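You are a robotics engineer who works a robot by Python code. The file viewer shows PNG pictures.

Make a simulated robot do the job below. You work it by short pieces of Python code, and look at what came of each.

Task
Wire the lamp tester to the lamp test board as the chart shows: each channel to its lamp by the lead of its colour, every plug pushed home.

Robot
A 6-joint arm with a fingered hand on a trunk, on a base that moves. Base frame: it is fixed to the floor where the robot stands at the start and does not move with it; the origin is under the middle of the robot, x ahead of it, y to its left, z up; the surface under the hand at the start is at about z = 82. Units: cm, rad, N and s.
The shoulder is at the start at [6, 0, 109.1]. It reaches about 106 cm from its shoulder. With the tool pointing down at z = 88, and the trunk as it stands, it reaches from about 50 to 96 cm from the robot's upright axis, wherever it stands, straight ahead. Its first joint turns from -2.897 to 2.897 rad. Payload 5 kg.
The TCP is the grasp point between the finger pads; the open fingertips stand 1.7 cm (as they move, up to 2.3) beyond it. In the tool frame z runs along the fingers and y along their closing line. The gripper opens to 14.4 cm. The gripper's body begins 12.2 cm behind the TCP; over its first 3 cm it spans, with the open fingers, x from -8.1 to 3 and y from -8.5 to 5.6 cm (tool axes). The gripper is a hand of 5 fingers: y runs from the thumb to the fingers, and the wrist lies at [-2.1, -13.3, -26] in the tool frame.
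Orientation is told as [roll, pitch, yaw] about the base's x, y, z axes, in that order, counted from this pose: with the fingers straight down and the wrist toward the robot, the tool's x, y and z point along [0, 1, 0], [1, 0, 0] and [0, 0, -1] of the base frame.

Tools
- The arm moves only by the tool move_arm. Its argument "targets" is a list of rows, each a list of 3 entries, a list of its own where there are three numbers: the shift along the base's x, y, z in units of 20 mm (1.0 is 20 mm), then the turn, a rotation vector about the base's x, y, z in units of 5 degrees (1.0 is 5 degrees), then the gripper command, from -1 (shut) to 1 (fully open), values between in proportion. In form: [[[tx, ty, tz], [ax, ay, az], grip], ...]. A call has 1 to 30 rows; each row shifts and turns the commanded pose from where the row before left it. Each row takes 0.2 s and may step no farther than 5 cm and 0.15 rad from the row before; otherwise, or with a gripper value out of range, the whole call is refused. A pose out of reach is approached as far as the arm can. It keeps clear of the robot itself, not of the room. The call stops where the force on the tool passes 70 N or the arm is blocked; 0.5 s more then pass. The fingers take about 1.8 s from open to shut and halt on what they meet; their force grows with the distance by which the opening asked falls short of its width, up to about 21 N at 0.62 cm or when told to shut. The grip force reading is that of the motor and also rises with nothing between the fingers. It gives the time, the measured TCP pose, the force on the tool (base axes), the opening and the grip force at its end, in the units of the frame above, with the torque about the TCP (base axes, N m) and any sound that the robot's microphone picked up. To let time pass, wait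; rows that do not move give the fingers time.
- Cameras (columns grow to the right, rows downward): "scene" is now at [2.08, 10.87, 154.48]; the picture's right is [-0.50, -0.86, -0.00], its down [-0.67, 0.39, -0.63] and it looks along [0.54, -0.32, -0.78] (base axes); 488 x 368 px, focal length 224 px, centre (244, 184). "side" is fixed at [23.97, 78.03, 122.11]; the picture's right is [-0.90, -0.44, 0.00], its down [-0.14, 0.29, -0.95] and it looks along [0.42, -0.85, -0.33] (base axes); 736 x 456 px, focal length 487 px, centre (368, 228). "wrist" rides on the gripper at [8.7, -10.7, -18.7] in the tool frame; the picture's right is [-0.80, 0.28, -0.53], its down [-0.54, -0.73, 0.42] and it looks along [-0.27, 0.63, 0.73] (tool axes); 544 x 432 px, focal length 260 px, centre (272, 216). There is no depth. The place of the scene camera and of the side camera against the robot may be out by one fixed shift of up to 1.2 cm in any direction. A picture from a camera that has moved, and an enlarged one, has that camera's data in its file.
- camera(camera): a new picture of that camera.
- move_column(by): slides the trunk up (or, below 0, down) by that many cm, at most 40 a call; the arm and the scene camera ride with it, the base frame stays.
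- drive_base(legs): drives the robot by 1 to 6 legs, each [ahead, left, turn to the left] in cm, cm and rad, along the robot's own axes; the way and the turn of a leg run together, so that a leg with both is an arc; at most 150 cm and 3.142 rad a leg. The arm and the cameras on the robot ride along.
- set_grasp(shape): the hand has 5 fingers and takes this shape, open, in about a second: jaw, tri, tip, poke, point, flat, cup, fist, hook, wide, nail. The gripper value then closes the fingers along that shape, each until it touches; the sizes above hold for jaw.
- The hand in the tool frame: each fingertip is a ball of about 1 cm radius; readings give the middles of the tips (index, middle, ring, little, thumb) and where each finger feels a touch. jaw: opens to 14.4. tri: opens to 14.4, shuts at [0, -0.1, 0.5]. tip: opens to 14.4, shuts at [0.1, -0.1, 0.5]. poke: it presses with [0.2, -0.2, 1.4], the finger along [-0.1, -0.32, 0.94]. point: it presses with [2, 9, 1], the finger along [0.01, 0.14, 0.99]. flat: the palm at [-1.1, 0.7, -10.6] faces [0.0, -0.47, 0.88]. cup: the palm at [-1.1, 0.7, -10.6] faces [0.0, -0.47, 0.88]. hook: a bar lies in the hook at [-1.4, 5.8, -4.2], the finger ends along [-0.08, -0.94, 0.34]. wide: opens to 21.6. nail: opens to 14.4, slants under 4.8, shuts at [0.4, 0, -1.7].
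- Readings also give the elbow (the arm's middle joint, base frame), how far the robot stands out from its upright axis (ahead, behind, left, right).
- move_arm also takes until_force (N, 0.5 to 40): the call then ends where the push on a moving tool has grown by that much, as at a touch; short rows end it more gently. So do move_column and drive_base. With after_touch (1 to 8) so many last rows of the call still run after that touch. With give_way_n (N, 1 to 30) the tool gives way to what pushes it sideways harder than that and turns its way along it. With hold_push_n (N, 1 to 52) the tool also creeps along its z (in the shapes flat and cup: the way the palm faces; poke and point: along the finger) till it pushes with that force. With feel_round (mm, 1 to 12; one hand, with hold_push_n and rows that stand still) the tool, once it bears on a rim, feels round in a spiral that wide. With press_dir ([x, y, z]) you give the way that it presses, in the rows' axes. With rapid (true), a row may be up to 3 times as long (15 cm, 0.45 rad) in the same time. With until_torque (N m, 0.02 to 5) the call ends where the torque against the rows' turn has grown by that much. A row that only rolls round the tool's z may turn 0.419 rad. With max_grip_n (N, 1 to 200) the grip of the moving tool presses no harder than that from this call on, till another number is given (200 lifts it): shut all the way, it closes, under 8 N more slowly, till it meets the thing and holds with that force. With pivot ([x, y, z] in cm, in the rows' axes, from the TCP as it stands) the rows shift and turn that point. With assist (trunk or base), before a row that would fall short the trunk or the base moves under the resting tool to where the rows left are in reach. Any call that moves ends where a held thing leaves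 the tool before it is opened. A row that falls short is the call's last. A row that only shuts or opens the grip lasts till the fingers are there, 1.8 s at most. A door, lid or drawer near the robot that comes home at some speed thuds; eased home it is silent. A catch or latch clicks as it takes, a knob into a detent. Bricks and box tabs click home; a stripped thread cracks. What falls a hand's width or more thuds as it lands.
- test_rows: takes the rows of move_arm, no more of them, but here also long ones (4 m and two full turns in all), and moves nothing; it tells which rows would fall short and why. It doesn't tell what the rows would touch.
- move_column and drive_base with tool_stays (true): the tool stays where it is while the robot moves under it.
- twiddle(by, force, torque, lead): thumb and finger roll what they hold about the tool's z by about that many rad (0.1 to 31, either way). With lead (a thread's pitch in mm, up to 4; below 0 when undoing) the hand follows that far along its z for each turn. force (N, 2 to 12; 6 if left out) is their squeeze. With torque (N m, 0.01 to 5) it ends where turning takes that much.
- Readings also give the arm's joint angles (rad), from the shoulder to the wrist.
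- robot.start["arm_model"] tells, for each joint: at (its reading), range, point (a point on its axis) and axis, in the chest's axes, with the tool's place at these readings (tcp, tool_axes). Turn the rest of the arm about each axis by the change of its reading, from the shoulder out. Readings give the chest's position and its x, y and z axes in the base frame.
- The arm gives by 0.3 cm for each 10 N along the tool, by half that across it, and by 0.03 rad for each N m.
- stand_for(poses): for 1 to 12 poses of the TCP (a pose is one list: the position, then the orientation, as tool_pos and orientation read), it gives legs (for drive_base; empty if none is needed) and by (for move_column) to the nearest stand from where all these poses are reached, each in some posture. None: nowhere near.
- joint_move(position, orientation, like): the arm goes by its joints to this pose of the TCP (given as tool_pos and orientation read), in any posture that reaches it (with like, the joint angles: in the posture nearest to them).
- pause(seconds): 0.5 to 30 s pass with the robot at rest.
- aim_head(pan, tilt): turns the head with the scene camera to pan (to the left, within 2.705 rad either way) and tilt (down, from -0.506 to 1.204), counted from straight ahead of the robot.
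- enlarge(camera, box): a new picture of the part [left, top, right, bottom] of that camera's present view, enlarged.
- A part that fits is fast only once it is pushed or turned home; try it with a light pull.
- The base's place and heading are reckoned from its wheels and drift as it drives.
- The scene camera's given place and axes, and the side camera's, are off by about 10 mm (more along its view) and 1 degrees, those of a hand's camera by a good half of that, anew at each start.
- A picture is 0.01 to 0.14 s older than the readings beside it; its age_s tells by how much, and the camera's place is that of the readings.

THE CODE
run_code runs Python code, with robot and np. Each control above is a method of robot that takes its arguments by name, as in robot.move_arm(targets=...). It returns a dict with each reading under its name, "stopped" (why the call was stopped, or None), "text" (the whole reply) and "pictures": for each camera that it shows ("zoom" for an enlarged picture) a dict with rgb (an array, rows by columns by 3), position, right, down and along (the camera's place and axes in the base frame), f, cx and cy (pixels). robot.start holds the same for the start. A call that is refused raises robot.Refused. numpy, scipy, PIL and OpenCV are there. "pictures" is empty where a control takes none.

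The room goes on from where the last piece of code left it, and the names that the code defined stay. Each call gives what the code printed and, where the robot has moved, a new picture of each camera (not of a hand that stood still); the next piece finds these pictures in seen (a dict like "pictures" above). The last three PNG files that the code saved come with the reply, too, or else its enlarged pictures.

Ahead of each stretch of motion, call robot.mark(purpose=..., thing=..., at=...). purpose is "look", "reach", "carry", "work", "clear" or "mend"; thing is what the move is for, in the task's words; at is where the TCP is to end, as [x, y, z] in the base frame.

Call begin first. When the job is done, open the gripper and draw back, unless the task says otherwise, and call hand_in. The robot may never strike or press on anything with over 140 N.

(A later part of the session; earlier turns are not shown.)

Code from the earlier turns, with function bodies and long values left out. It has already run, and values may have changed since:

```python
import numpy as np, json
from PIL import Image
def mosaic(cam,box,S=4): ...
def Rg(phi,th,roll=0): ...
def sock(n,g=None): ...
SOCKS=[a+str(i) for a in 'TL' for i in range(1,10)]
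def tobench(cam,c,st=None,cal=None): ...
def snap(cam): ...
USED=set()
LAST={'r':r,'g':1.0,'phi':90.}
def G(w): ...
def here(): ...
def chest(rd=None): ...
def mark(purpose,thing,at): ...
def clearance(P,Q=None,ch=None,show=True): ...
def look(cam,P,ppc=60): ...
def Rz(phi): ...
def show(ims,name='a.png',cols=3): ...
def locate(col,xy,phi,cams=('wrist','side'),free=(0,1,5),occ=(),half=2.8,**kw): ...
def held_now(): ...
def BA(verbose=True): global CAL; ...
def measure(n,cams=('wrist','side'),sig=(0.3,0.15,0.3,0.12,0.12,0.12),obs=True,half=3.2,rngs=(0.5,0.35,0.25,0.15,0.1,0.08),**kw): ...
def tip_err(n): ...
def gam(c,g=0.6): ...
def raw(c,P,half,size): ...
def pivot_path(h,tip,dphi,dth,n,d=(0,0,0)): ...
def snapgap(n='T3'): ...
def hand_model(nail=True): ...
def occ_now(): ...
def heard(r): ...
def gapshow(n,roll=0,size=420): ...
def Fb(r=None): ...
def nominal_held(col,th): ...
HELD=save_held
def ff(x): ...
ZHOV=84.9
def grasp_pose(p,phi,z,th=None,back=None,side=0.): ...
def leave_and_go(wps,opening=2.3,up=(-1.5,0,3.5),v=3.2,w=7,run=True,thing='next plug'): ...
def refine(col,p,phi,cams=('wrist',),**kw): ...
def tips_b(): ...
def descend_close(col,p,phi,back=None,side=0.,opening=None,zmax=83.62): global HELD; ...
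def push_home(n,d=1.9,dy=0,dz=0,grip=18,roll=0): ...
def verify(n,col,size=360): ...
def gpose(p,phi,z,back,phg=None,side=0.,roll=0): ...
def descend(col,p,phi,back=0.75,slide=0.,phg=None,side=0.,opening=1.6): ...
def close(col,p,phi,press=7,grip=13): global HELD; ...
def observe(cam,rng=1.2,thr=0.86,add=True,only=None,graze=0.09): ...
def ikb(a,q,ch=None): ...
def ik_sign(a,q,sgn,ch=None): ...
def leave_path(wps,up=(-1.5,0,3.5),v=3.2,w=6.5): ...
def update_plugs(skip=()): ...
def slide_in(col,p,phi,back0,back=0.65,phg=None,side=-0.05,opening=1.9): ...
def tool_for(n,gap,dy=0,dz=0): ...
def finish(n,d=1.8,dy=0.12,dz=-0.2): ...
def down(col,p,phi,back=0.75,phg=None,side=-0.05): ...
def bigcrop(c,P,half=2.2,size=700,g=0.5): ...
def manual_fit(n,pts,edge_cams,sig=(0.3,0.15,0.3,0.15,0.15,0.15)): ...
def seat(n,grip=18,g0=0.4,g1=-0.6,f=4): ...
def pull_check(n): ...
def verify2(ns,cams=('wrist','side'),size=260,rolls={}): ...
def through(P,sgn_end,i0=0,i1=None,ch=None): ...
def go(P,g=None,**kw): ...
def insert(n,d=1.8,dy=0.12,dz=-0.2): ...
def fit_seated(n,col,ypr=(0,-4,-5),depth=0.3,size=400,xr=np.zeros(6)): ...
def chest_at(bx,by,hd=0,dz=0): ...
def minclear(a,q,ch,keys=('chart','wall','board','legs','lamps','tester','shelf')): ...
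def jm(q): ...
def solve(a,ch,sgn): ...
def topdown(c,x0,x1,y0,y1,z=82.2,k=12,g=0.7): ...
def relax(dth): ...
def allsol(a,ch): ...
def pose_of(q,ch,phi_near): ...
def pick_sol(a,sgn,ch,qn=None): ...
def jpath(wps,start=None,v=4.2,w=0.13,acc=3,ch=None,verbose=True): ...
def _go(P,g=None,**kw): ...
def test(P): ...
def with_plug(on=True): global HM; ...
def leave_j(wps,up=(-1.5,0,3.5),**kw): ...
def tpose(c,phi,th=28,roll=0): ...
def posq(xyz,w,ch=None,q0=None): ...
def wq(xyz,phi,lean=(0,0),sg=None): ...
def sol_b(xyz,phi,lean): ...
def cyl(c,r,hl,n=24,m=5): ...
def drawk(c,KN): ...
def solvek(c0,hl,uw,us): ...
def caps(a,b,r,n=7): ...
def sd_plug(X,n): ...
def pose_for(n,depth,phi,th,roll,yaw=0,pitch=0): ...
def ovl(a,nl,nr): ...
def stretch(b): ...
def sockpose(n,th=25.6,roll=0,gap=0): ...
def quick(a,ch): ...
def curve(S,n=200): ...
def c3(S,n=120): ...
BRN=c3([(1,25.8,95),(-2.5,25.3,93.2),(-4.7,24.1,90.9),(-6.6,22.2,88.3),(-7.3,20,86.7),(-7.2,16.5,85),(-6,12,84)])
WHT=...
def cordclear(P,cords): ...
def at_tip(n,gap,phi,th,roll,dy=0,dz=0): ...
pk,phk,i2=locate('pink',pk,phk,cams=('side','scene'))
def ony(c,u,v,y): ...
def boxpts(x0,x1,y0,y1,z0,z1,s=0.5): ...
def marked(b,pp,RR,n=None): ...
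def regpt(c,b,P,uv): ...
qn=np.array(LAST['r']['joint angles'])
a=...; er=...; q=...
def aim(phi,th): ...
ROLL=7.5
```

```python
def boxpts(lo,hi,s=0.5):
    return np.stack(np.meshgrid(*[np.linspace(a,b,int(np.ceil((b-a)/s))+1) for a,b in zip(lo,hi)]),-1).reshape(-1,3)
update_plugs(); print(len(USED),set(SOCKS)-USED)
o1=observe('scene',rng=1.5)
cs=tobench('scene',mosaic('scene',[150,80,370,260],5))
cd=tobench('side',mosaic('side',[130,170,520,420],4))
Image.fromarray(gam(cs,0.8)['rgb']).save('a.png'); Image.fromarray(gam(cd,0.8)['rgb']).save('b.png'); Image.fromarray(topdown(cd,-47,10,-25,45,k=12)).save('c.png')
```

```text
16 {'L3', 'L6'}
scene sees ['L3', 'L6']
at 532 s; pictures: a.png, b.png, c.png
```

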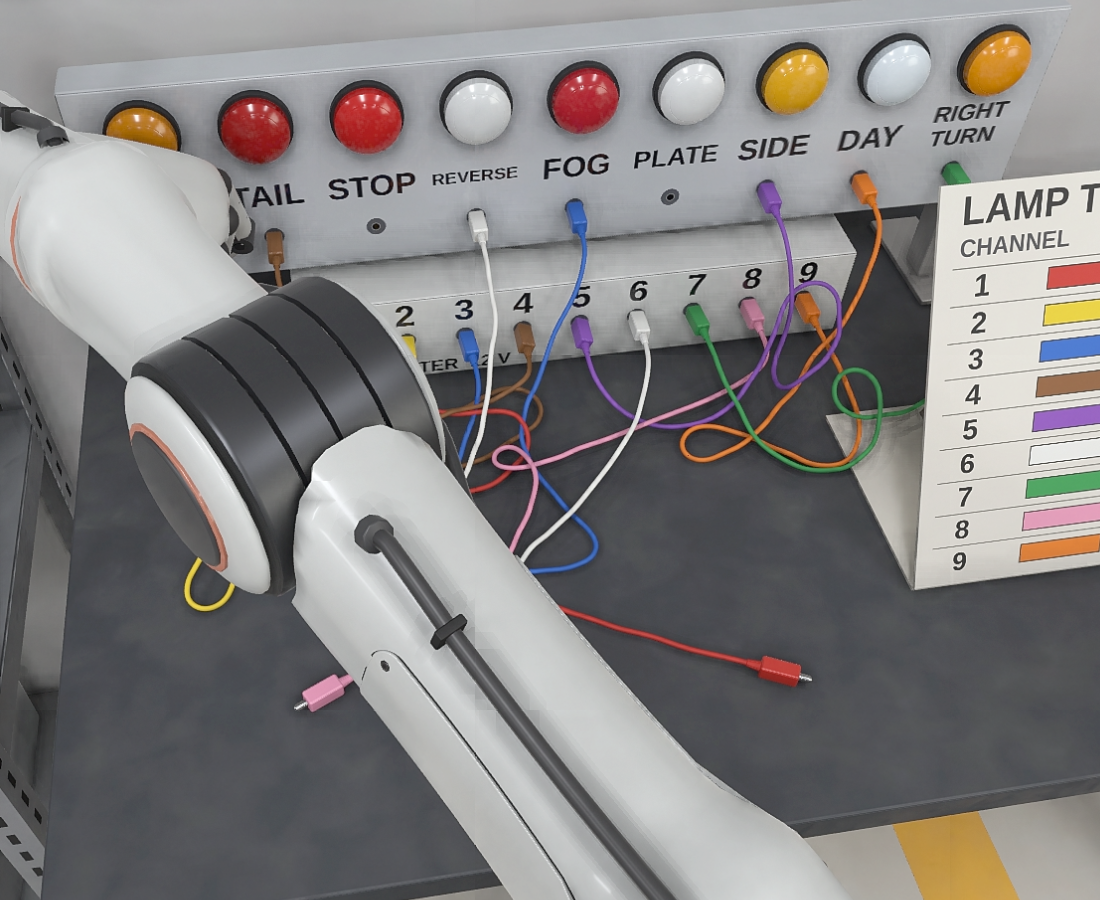

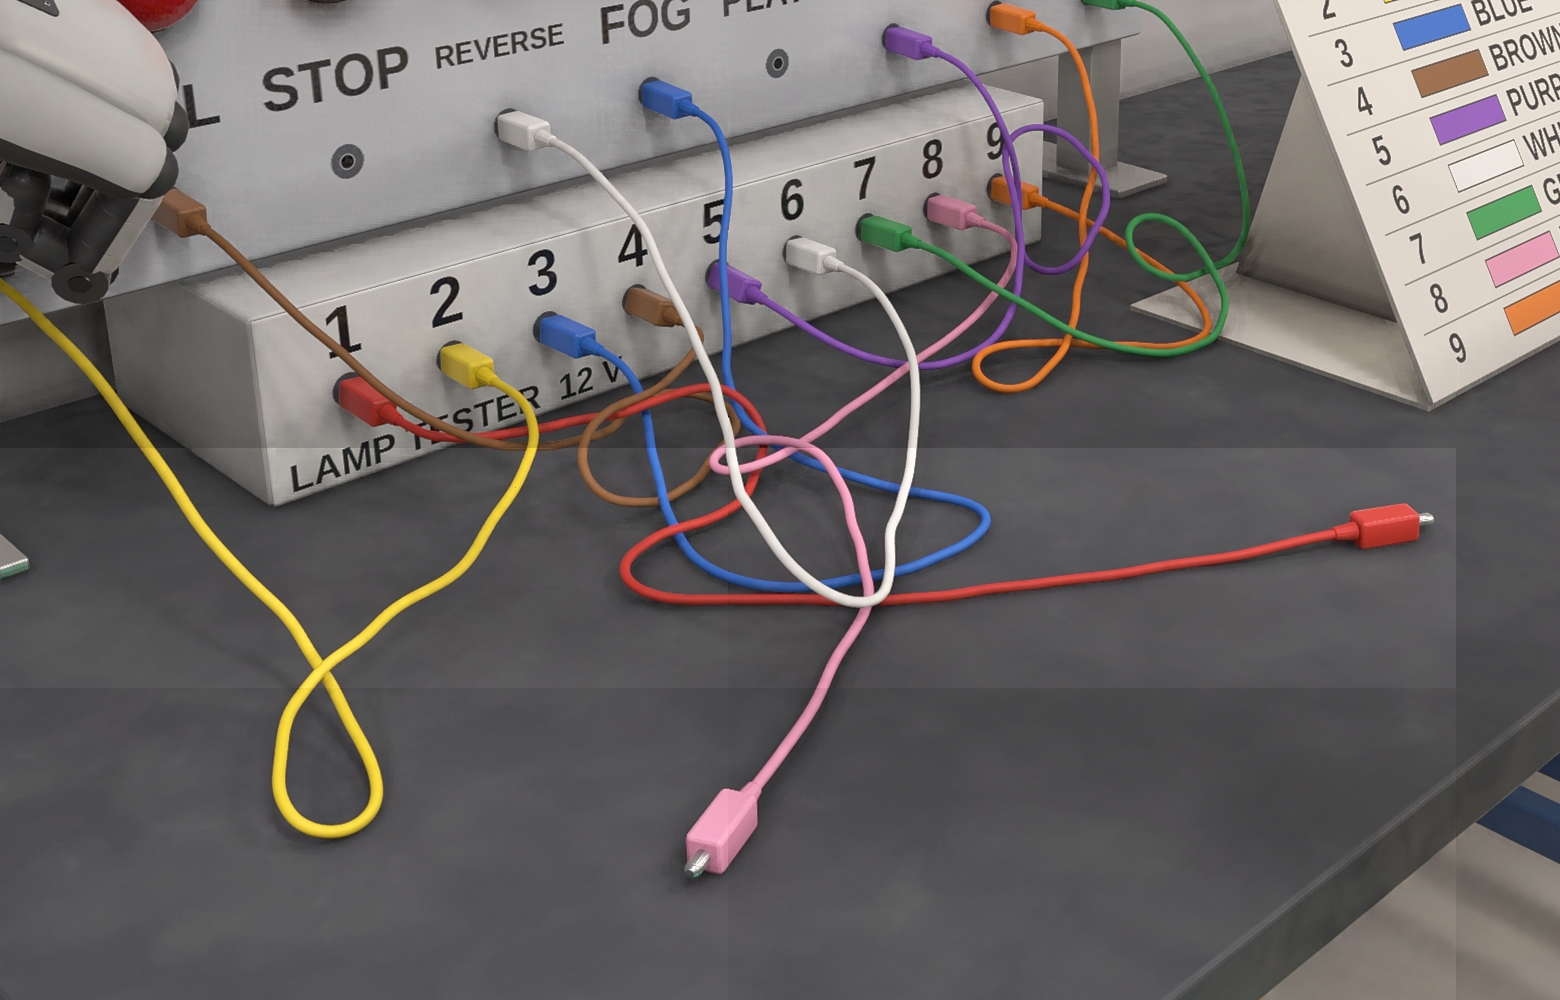

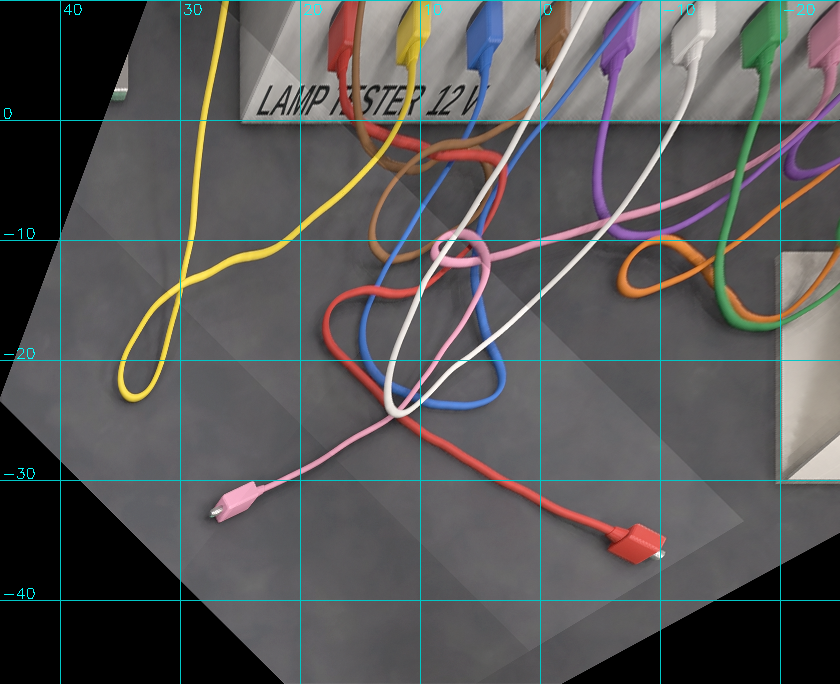

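```python
BA(False); with_plug(False); ROLL=0; TH=26.5
pk,phk,i2=locate('pink',pk,phk,cams=('side','scene')); show(i2)
hov=gpose(pk,phk,ZHOV+0.2,0.9); ch=chest(); print(hov,[q.round(2) for q in quick(hov,ch)])
qh=pick_sol(hov,-1,ch); q2=pick_sol(hov+[0,0,3.5,0,0,0],-1,ch,qh)
for mid in(None,posq([-24,27,93],[-1.4,0,1.9]),posq([-26,26,92],[-1.25,0,1.7])):
    P,Q=leave_j(([] if mid is None else [mid])+[q2,qh],up=(-2.5,-0.5,3)); test(P)
    print(P[::3].round(0))
```

```text
fit pink n [65, 91] inl 0.4 moved [0.168 0.093 0.001]
  -> [-32.418  25.864  82.6  ] 114.3
[-32.281  25.437  83.449 114.257  26.5     0.   ] [array([-0.03,  0.28,  0.  ,  2.44, -1.21, -0.7 ,  1.47]), array([-0.03,  0.28,  0.  ,  2.44,  1.57,  0.7 , -2.04])]
rows 22 margin 0.12 joint 4 tilt 18.0 27.0 roll -3.0 8.0
clear: [(-0.1, 'indextip', 'plugs', 0), (0.1, 'thumbtip', 'plugs', 0), (0.3, 'thumbtip', 'board', 0), (0.4, 'thumb', 'board', 0), (0.5, 'indextip', 'board', 0), (1.0, 'thumb', 'lamps', 0), (1.1, 'index', 'board', 0), (1.2, 'index', 'plugs', 0), (1.4, 'palm', 'lamps', 0)]
test: every row is in reach
[[  4.  35.  94.  -3.  26.   7.]
 [  4.  35.  94.  -3.  26.   7.]
 [  1.  33.  97.  -1.  25.   6.]
 [ -1.  27.  97.  17.  23.  -1.]
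 [ -3.  23.  94.  38.  20.  -3.]
 [ -8.  22.  90.  60.  18.  -1.]
 [-17.  23.  88.  81.  20.   2.]
 [-27.  24.  87. 102.  26.   3.]
 [-32.  25.  85. 115.  27.  -0.]]
rows 23 margin 0.12 joint 4 tilt 17.0 27.0 roll -7.0 8.0
clear: [(-0.1, 'indextip', 'plugs', 0), (0.1, 'thumbtip', 'plugs', 0), (0.3, 'thumbtip', 'board', 0), (0.4, 'thumb', 'board', 0), (0.5, 'indextip', 'board', 0), (1.0, 'thumb', 'lamps', 0), (1.1, 'index', 'board', 0), (1.2, 'index', 'plugs', 0), (1.4, 'palm', 'lamps', 0)]
test: every row is in reach
[[  4.  35.  94.  -3.  26.   7.]
 [  4.  35.  94.  -3.  26.   7.]
 [  0.  33.  98.  -1.  25.   6.]
 [ -4.  28. 101.  14.  24.  -1.]
 [ -8.  25. 101.  34.  21.  -6.]
 [-14.  24.  98.  56.  18.  -7.]
 [-21.  26.  94.  77.  17.  -3.]
 [-27.  27.  91.  97.  22.   0.]
 [-32.  25.  86. 115.  26.   0.]]
rows 23 margin 0.12 joint 4 tilt 13.0 27.0 roll -3.0 8.0
clear: [(-0.1, 'indextip', 'plugs', 0), (0.1, 'thumbtip', 'plugs', 0), (0.3, 'thumbtip', 'board', 0), (0.4, 'thumb', 'board', 0), (0.5, 'indextip', 'board', 0), (1.0, 'thumb', 'lamps', 0), (1.1, 'index', 'board', 0), (1.2, 'index', 'plugs', 0), (1.4, 'palm', 'lamps', 0)]
test: every row is in reach
[[  4.  35.  94.  -3.  26.   7.]
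 [  4.  35.  94.  -3.  26.   7.]
 [  0.  33.  98.  -1.  25.   6.]
 [ -5.  28. 100.  14.  21.   0.]
 [-11.  24.  98.  35.  16.  -3.]
 [-18.  23.  95.  57.  13.  -2.]
 [-25.  25.  92.  79.  14.  -1.]
 [-27.  27.  91.  99.  20.  -2.]
 [-33.  25.  86. 115.  27.   0.]]
at 532 s; pictures: scene, wrist, side, a.png
```

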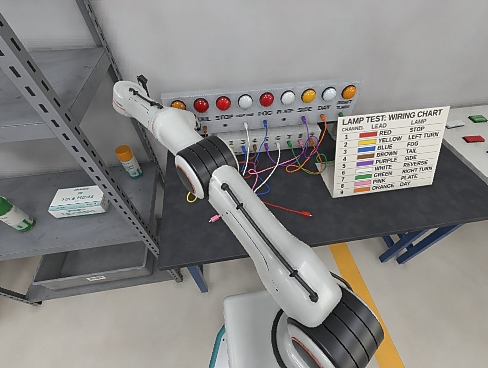

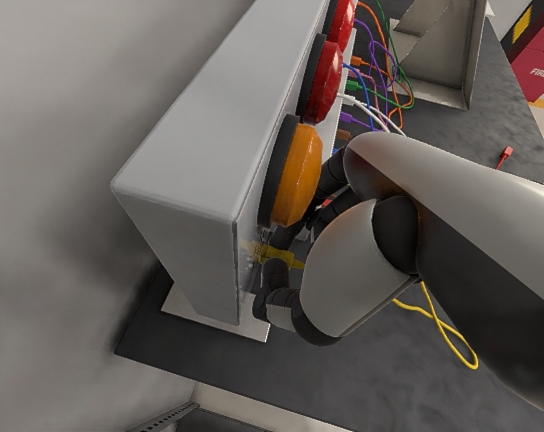

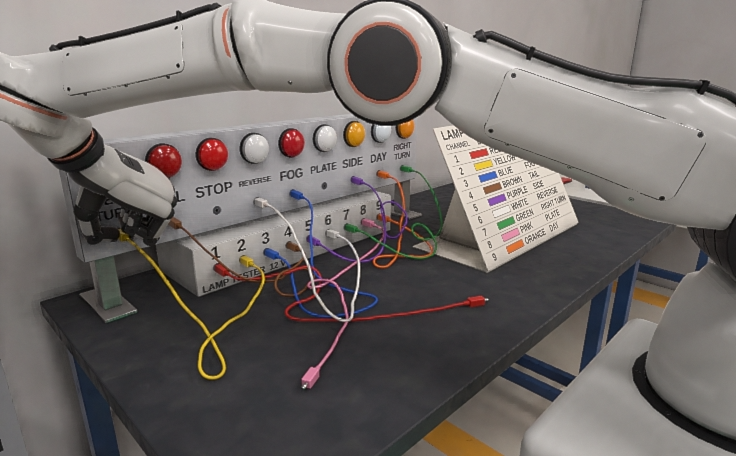

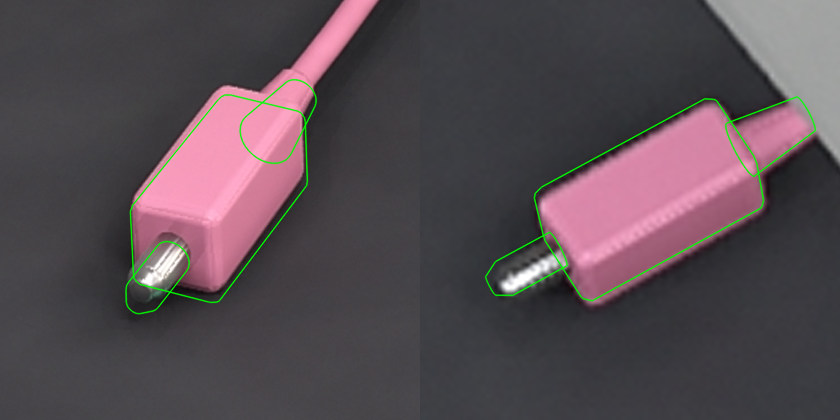

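```python
pk=np.array([-32.3,25.8,82.6]); hov=gpose(pk,phk,ZHOV+0.2,0.9); qh=pick_sol(hov,-1,ch); q2=pick_sol(hov+[0,0,3.5,0,0,0],-1,ch,qh)
P,Q=leave_j([posq([-24,27,93],[-1.4,0,1.9]),q2,qh],up=(-2.5,-0.5,3)); print(cordclear(P,{'b':BRN,'w':WHT}))
if test(P):
    mark('reach','pink lead plug',hov); r=go(P,G(1.9))
    pk,phk,ims=refine('pink',pk,phk,cams=('wrist',)); show(ims)
```

```text
rows 23 margin 0.12 joint 4 tilt 17.0 27.0 roll -7.0 8.0
clear: [(-0.1, 'indextip', 'plugs', 0), (0.1, 'thumbtip', 'plugs', 0), (0.3, 'thumbtip', 'board', 0), (0.4, 'thumb', 'board', 0), (0.5, 'indextip', 'board', 0), (1.0, 'thumb', 'lamps', 0), (1.1, 'index', 'board', 0), (1.2, 'index', 'plugs', 0), (1.4, 'palm', 'lamps', 0)]
{'b': (1.97, 'index', 0), 'w': (8.1, 'palm', 26)}
test: every row is in reach
t 539.6 stopped: None | pose [-32.388  25.217  83.44  114.296  25.898   0.057] | F [-0.194  0.25   0.7  ] w 1.98 gf 0.0 | q [-0.03, 0.281, 0.0, 2.445, -1.218, -0.691, 1.468]
fit pink n [71] inl 0.8 moved [ 0.221 -0.035  0.025]
  -> [-32.359  26.016  82.6  ] 115.7
at 540 s; pictures: scene, wrist, side, a.png
```

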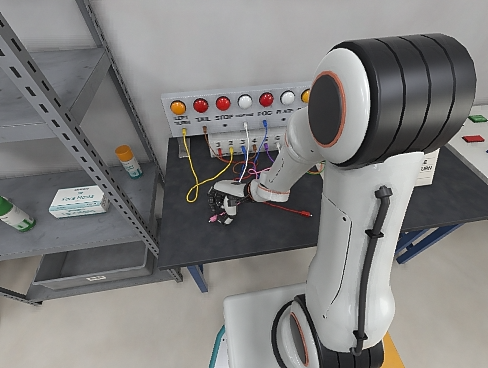

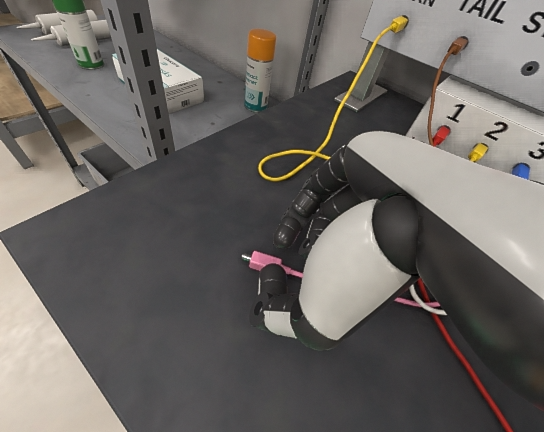

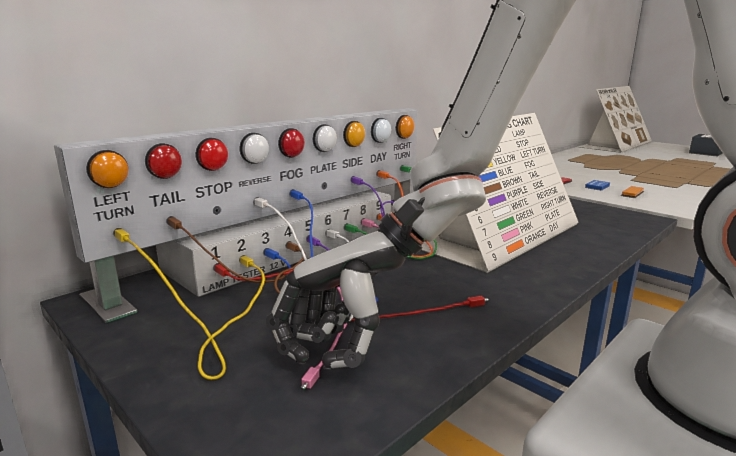

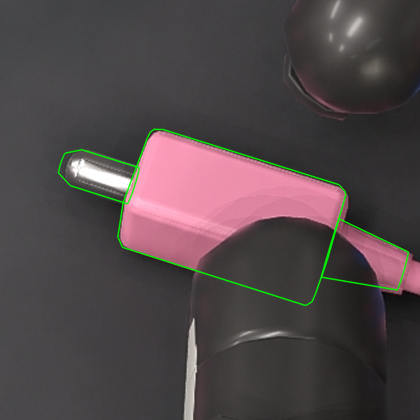

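```python
g=gpose(pk,phk,83.42,0.82,None,-0.05)
if test(np.array([here(),g,g-[0,0,0.6,0,0,0]])) and down('pink',pk,phk,back=0.82):
    t=tips_b(); b=((np.array(pk)-t.mean(0))@Rz(phk))[0]
    if b<1.0: print(close('pink',pk,phk))
```

```text
test: every row is in reach
t 541.0 stopped: None | pose [-32.277  25.744  81.7   115.556  26.814   0.286] | F [-0.038  0.411 -1.   ] w 1.98 gf 0.1 | q [-0.03, 0.351, 0.0, 2.417, -1.176, -0.721, 1.421]
tips z [83.258 83.421] behind centre [ 0.762 -0.096] touch None
t 542.5 stopped: None | pose [-32.24   25.64   81.3   115.442  26.585   0.172] | F [-0.495 -0.704  3.6  ] w 1.07 gf 13.3 | q [-0.031, 0.365, 0.0, 2.416, -1.157, -0.723, 1.398]
tips z [82.959 83.188] [0.5, 1.43, -1.61] [0.39, -1.83, -1.91] touch [[0.29, 0.79, -1.37], None, None, None, [-0.06, -1.49, -1.26]]
fit pink n [70] inl 0.85 moved [0.045 0.341 0.083 0.028]
pc [ 0.979 -0.291 -0.985] ypr in hand [1.838 0.024 4.594] grip behind centre 0.83
True
at 543 s; pictures: scene, wrist, side, a.png
```

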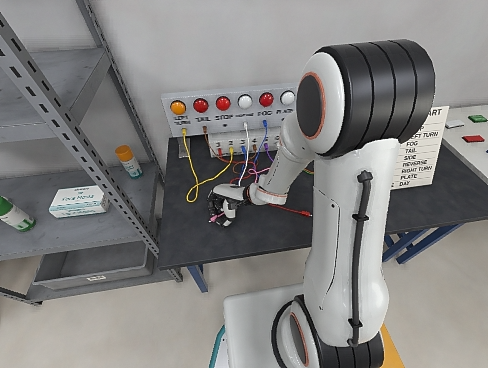

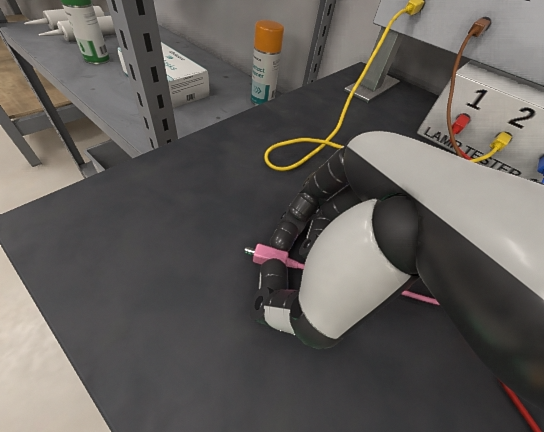

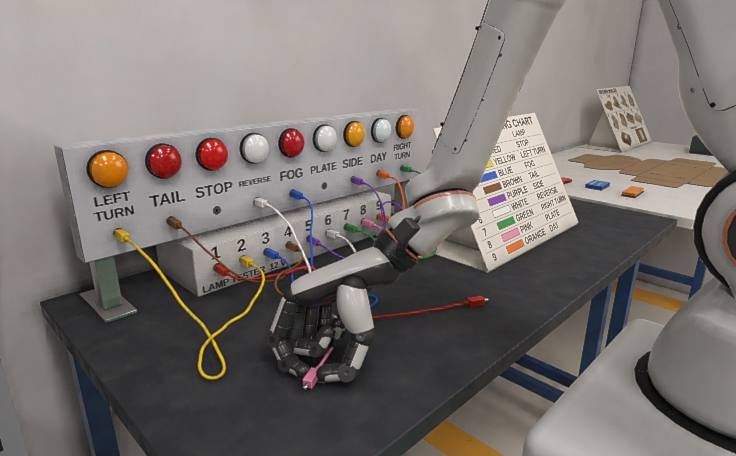

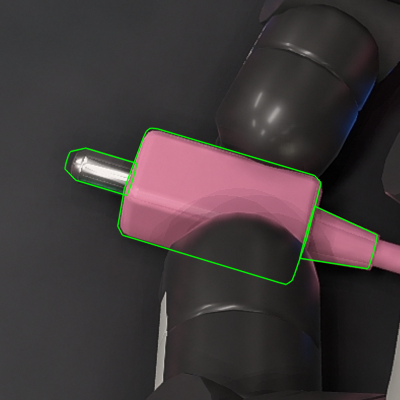

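```python
with_plug(True); ROLL=0; ch=chest(); h=here()
e=tool_for('L6',1.2,0,0.4); print(e)
pre=e+[-4.5,1,1,4,0,0]
for mid in(posq([-23,16,94],[-1.4,0,1.9]),posq([-23,13,93],[-1.45,0,2.0]),posq([-22,12,93],[-1.3,0,1.8])):
    P,Q=jpath([(h+[0.3,-0.3,4,0,0,0],-1),mid,(pre,1),(e,1)],v=3.0,w=0.11); print(cordclear(P,{'b':BRN,'w':WHT})); test(P); print(P[::3].round(0))
show([snap('side')['rgb']])
```

```text
[ 1.008 -8.876 94.186 -1.838 26.524  0.   ]
rows 24 margin 0.13 joint 4 tilt 19.0 27.0 roll -3.0 0.0
clear: [(-0.2, 'plug', 'table', 0), (-0.1, 'thumbtip', 'table', 0), (-0.0, 'indextip', 'table', 0), (0.5, 'thumb', 'table', 0), (0.9, 'index', 'table', 0), (1.2, 'plug', 'board', 24), (1.8, 'curled', 'table', 0), (2.9, 'thumb', 'plugs', 24), (2.9, 'thumbtip', 'plugs', 24)]
{'b': (14.33, 'index', 6), 'w': (7.15, 'palm', 0)}
test: every row is in reach
[[-32.  26.  81. 115.  27.   0.]
 [-31.  25.  87. 113.  27.  -0.]
 [-26.  22.  92.  96.  22.  -2.]
 [-23.  17.  94.  78.  19.  -3.]
 [-21.  11.  94.  59.  19.  -2.]
 [-17.   5.  95.  41.  20.  -2.]
 [-11.  -1.  96.  22.  23.  -1.]
 [ -4.  -7.  95.   5.  26.  -0.]
 [  1.  -9.  94.  -2.  27.   0.]]
rows 24 margin 0.13 joint 4 tilt 20.0 27.0 roll -1.0 0.0
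clear: [(-0.2, 'plug', 'table', 0), (-0.1, 'thumbtip', 'table', 0), (-0.0, 'indextip', 'table', 0), (0.5, 'thumb', 'table', 0), (0.9, 'index', 'table', 0), (1.2, 'plug', 'board', 24), (1.8, 'curled', 'table', 0), (2.9, 'thumb', 'plugs', 24), (2.9, 'thumbtip', 'plugs', 24)]
{'b': (14.09, 'index', 7), 'w': (7.15, 'palm', 0)}
test: would fall short: row 11 (row 11: the arm can't take that pose from this posture; short by 1.0 cm and 0.052 rad; another posture of the arm reaches the last pose; with assist the robot looks for a place from which the rows are in reach)
[[-32.  26.  81. 115.  27.   0.]
 [-31.  25.  87. 113.  27.   0.]
 [-27.  21.  91.  95.  24.   0.]
 [-24.  16.  93.  77.  21.  -0.]
 [-22.  10.  93.  59.  20.  -0.]
 [-17.   4.  94.  40.  20.  -1.]
 [-11.  -2.  95.  22.  23.  -1.]
 [ -4.  -7.  95.   4.  26.  -0.]
 [  1.  -9.  94.  -2.  27.   0.]]
rows 24 margin 0.15 joint 4 tilt 18.0 27.0 roll -2.0 0.0
clear: [(-0.2, 'plug', 'table', 0), (-0.1, 'thumbtip', 'table', 0), (-0.0, 'indextip', 'table', 0), (0.5, 'thumb', 'table', 0), (0.9, 'index', 'table', 0), (1.2, 'plug', 'board', 24), (1.8, 'curled', 'table', 0), (2.9, 'thumb', 'plugs', 24), (2.9, 'thumbtip', 'plugs', 24)]
{'b': (13.5, 'index', 6), 'w': (6.99, 'plug', 14)}
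test: every row is in reach
[[-32.  26.  81. 115.  27.   0.]
 [-31.  25.  87. 113.  27.  -1.]
 [-25.  21.  91.  96.  23.  -2.]
 [-22.  15.  93.  78.  20.  -2.]
 [-21.   9.  93.  59.  18.  -0.]
 [-17.   4.  94.  40.  19.   0.]
 [-12.  -2.  95.  22.  22.   0.]
 [ -4.  -7.  95.   4.  26.  -0.]
 [  1.  -9.  94.  -2.  27.   0.]]
at 543 s; pictures: scene, wrist, side, a.png
```

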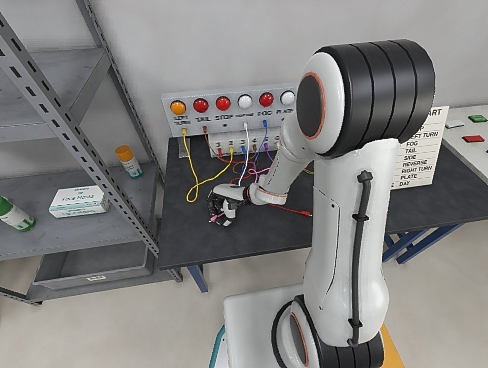

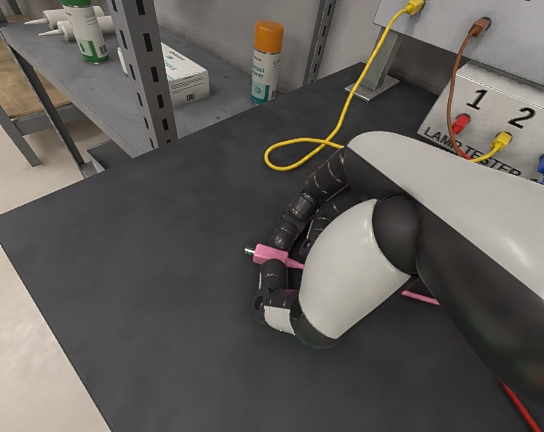

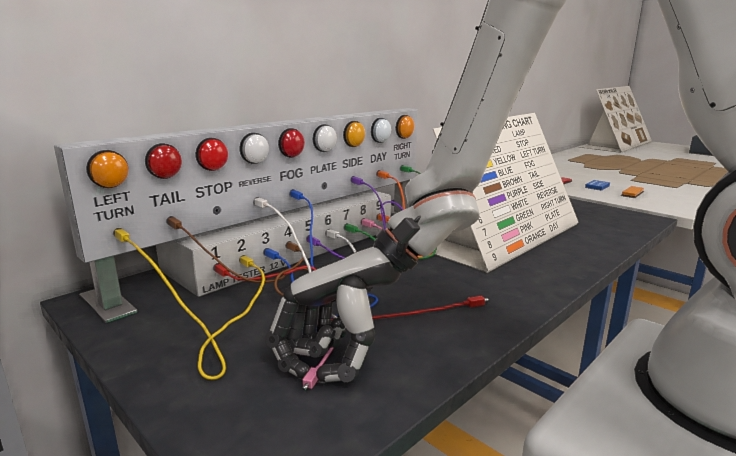

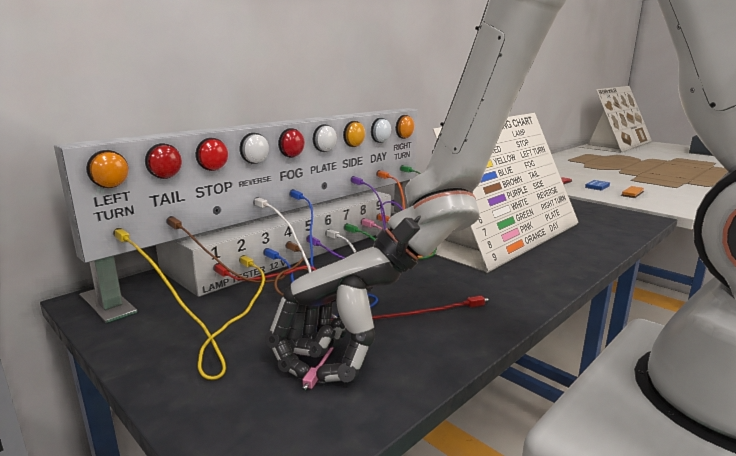

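```python
if test(P):
    mark('carry','pink lead plug to PLATE',e); r=go(P,-1,max_grip_n=16); H0={k:(v.copy() if hasattr(v,'copy') else v) for k,v in HELD.items()}
    if not r['stopped']: measure('L6')
```

```text
test: every row is in reach
t 547.9 stopped: None | pose [ 0.848 -8.901 94.08  -1.671 26.7   -0.286] | F [ 0.671 -0.4   -0.6  ] w 0.67 gf 7.1 | q [0.03, 0.625, 0.0, 1.52, -1.239, 0.951, 2.128]
wrist sees []
reg [0. 0. 0. 0. 0. 0.]
fit pink n [56, 21] inl 0.93 moved [-0.192 -0.192 -0.171 -0.126  0.058 -0.056]
tip - socket [-1.562 -0.319 -0.024] yaw,pitch(down),roll [-3.006  3.214 -2.991] pc [ 0.729 -0.107 -0.902]
at 548 s; pictures: scene, wrist, side, a.png
```

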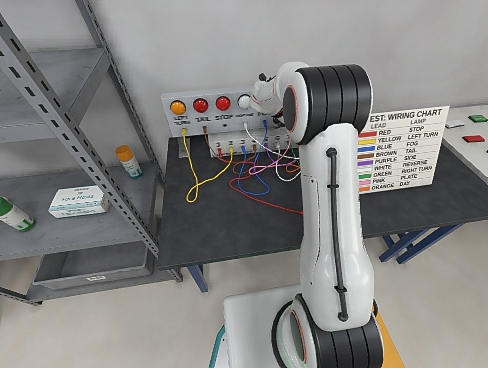

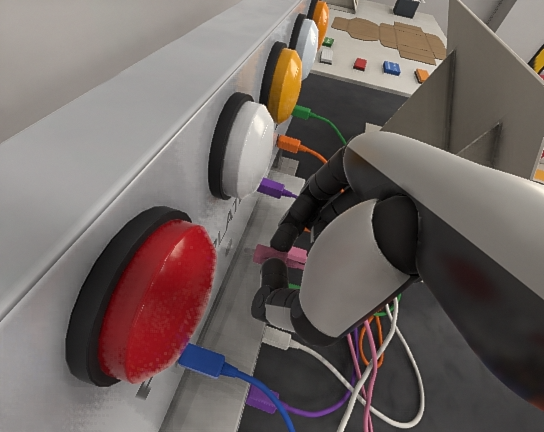

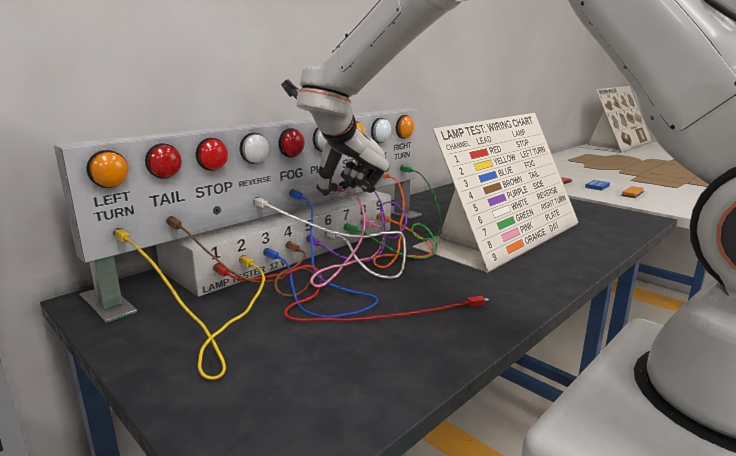

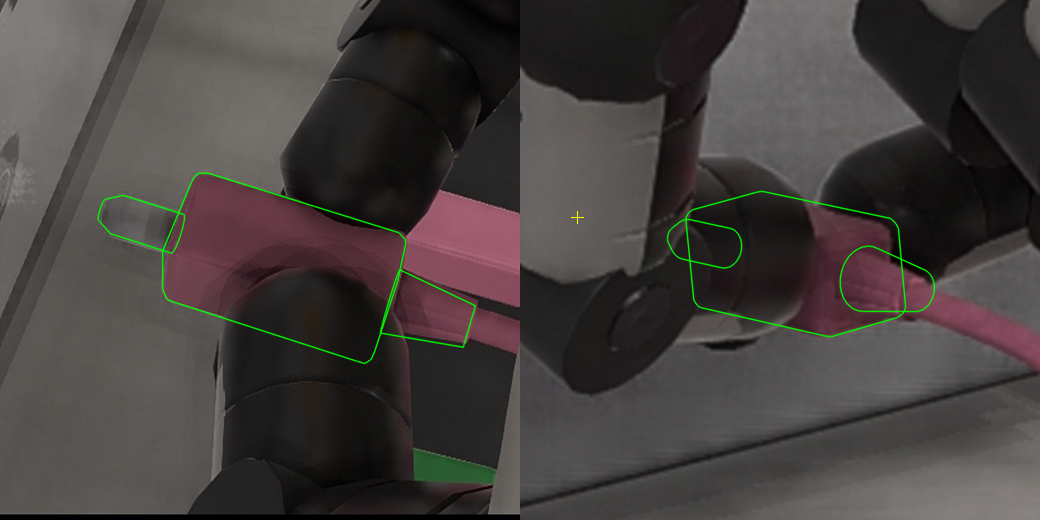

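```python
HELD=dict(H0); pp,RR=held_now(); print(tip_err('L6'))
sb=stretch(bigcrop(look('side',pp,90),pp,2.2,800,0.6)); cw=look('wrist',pp+[1,0,0],65); wb=stretch(bigcrop(cw,pp+[1.0,0,0],3.5,800,0.6))
show([marked(sb,pp,RR,'L6'),marked(wb,pp,RR,'L6')])
cd=tobench('side',mosaic('side',[230,150,450,340],5)); Image.fromarray(gam(cd,0.8)['rgb']).save('b.png')
```

```text
[-1.364 -0.01   0.301]
at 548 s; pictures: a.png, b.png
```

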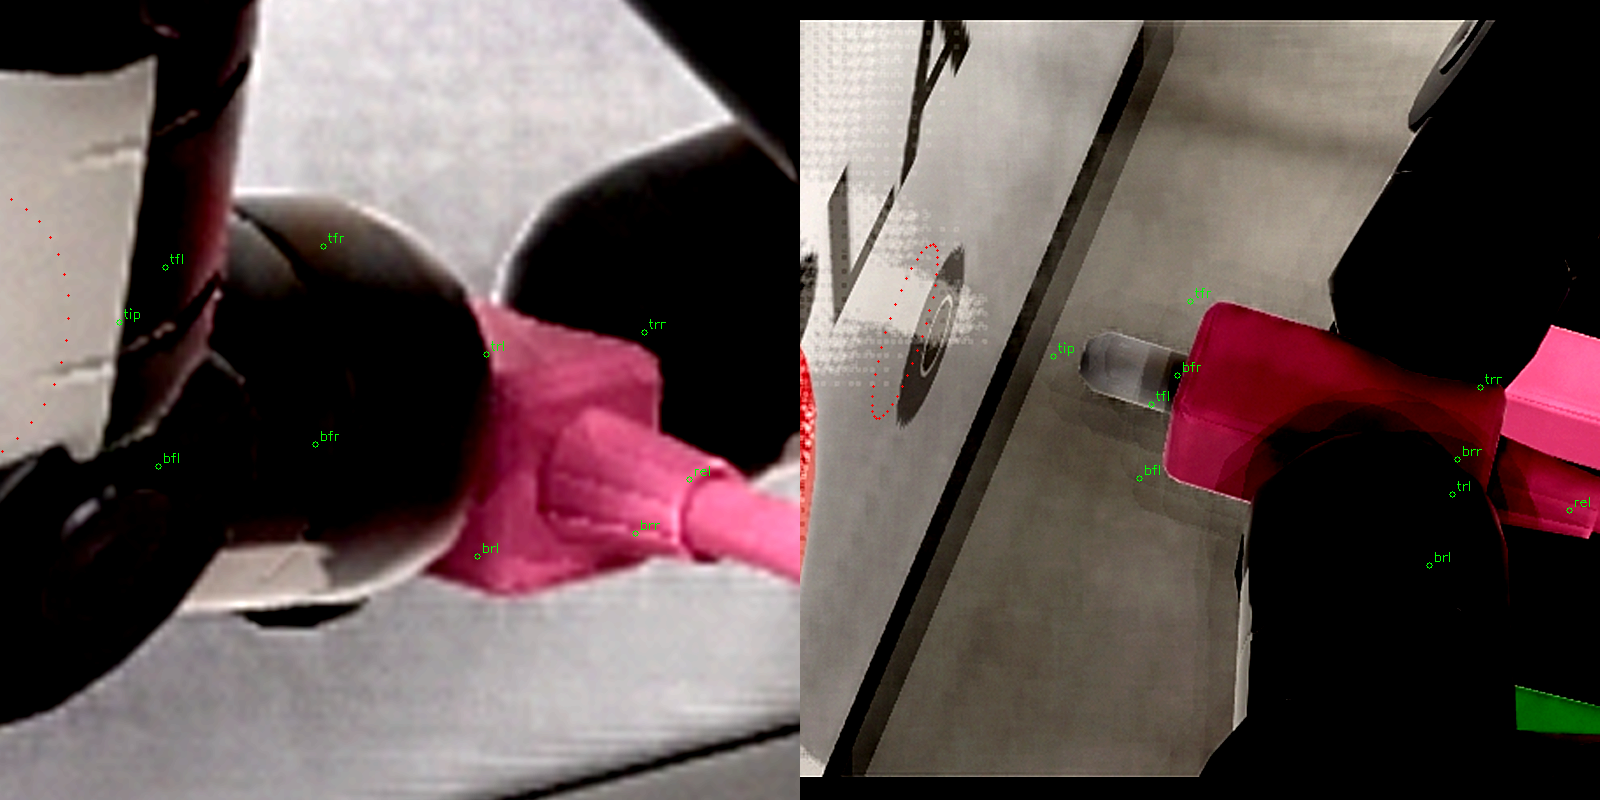

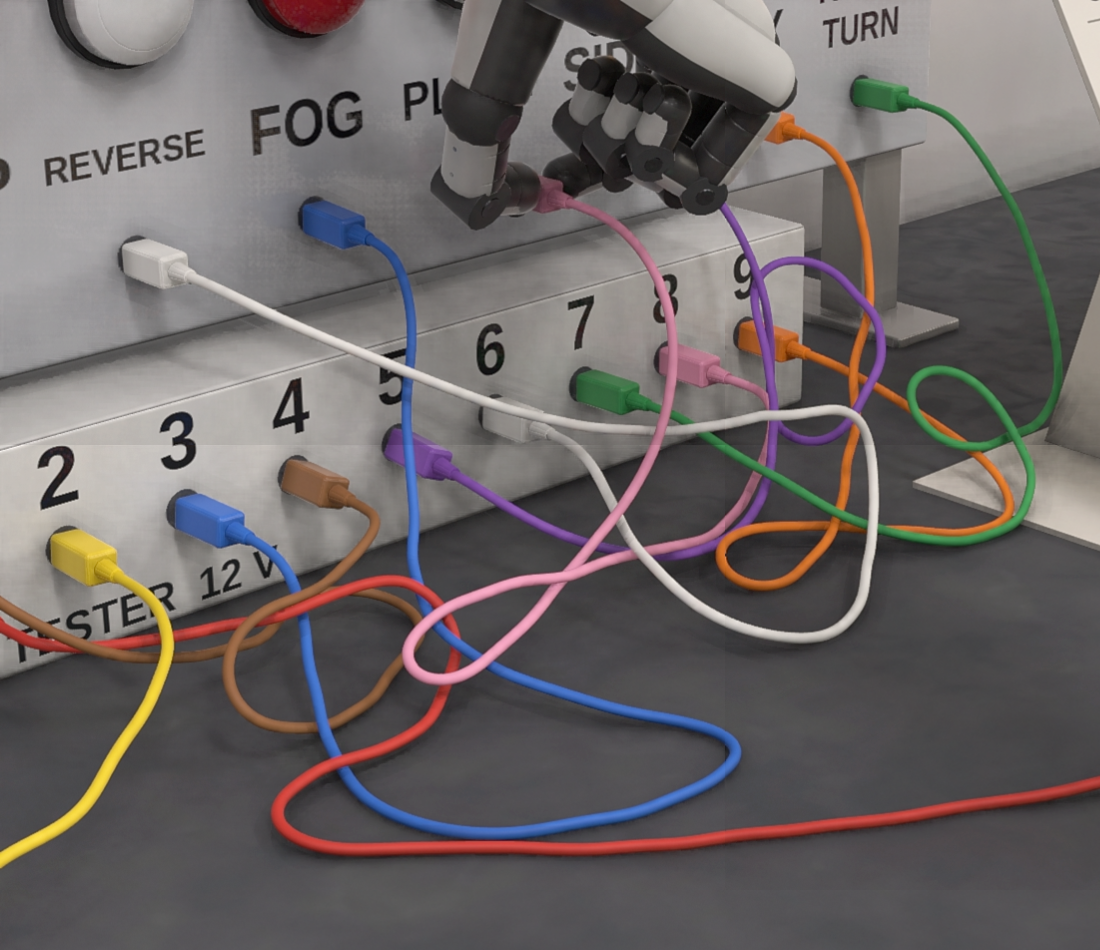

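```python
cw2=regpt(cw,wb,sock('L6'),(136,337))
for it in range(2): manual_fit('L6',[(sb,{'brl':(505,591),'rel':(708,511),'trr':(653,355)})],[cw2])
print(tool_for('L6',0),here())
```

```text
tip - socket [-1.305 -0.186  0.083] ypr [ 0.166 -0.113 -1.927] pc [ 0.94  -0.118 -0.763]
tip - socket [-1.299 -0.203  0.068] ypr [-0.001  0.011 -2.357] pc [ 0.941 -0.109 -0.752]
[ 2.147 -8.693 94.01  -1.67  26.703  0.   ] [ 0.848 -8.901 94.08  -1.671 26.7   -0.286]
at 548 s; pictures: a.png
```

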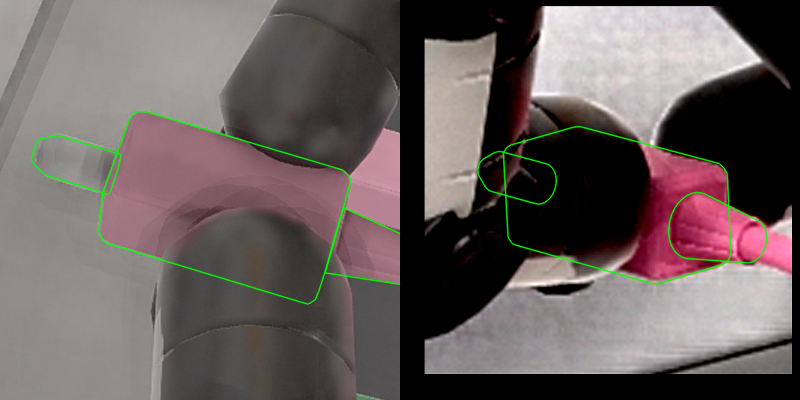

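```python
a=tool_for('L6',-1.2,0.1,-0.1); q,er=ikb(a,np.array(LAST['r']['joint angles'])); clearance(np.array([a]),np.array([q]))
if test(np.array([here(),tool_for('L6',0),tool_for('L6',-2.3,0.2,-0.1)])):
    print(insert('L6',d=1.7,dy=0.15,dz=-0.15))
```

```text
clear: [(-0.5, 'plug', 'board', 0), (1.0, 'thumbtip', 'board', 0), (1.1, 'indextip', 'board', 0), (1.1, 'thumb', 'board', 0), (1.6, 'index', 'board', 0), (1.7, 'palm', 'lamps', 0), (2.0, 'thumb', 'plugs', 0), (2.1, 'thumbtip', 'plugs', 0), (2.2, 'index', 'plugs', 0)]
test: every row is in reach
t 550.5 stopped: stopped in row 10: the force on the tool changed by as much as was asked; the commanded pose now lies on the row's line, as far along as the tool got | pose [ 2.63  -8.603 94.08  -1.785 26.929  0.172] | F [-1.969  0.474  0.   ] w 0.73 gf 14.1 | q [0.028, 0.667, 0.0, 1.45, -1.215, 0.965, 2.091]
tip by arm [0.479 0.081 0.081] [0.58, 1.25, -1.6] [0.45, -1.63, -1.83] [[0.29, 0.63, -1.5], None, None, None, [0.36, -0.7, -1.6]]
t 552.2 stopped: None | pose [ 3.658 -8.634 93.81  -2.129 26.986  0.286] | F [-17.734  -0.51    2.1  ] w 0.86 gf 18.3 | q [0.028, 0.705, 0.0, 1.393, -1.203, 0.986, 2.066]
['heard: snap'] [0.53, 1.34, -1.66] [0.12, -1.6, -1.98] [[0.28, 0.58, -1.28], None, None, None, [-0.04, -0.67, -1.48]]
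t 553.1 stopped: None | pose [ 3.443 -8.444 93.8   -1.728 27.044  0.115] | F [ 1.439 -2.886  1.8  ] w 0.73 gf 17.9 | q [0.026, 0.689, 0.0, 1.417, -1.21, 0.972, 2.082]
t 553.6 stopped: None | pose [ 3.331 -8.548 93.94  -1.728 26.929  0.172] | F [ 5.694 -2.026  1.2  ] w 0.74 gf 17.5 | q [0.026, 0.688, 0.0, 1.419, -1.208, 0.974, 2.079]
pull [ 5.694 -2.026  1.2  ] [] [0.53, 1.34, -1.66] [0.3, -1.61, -1.86]
True
at 554 s; pictures: scene, wrist, side, a.png
```

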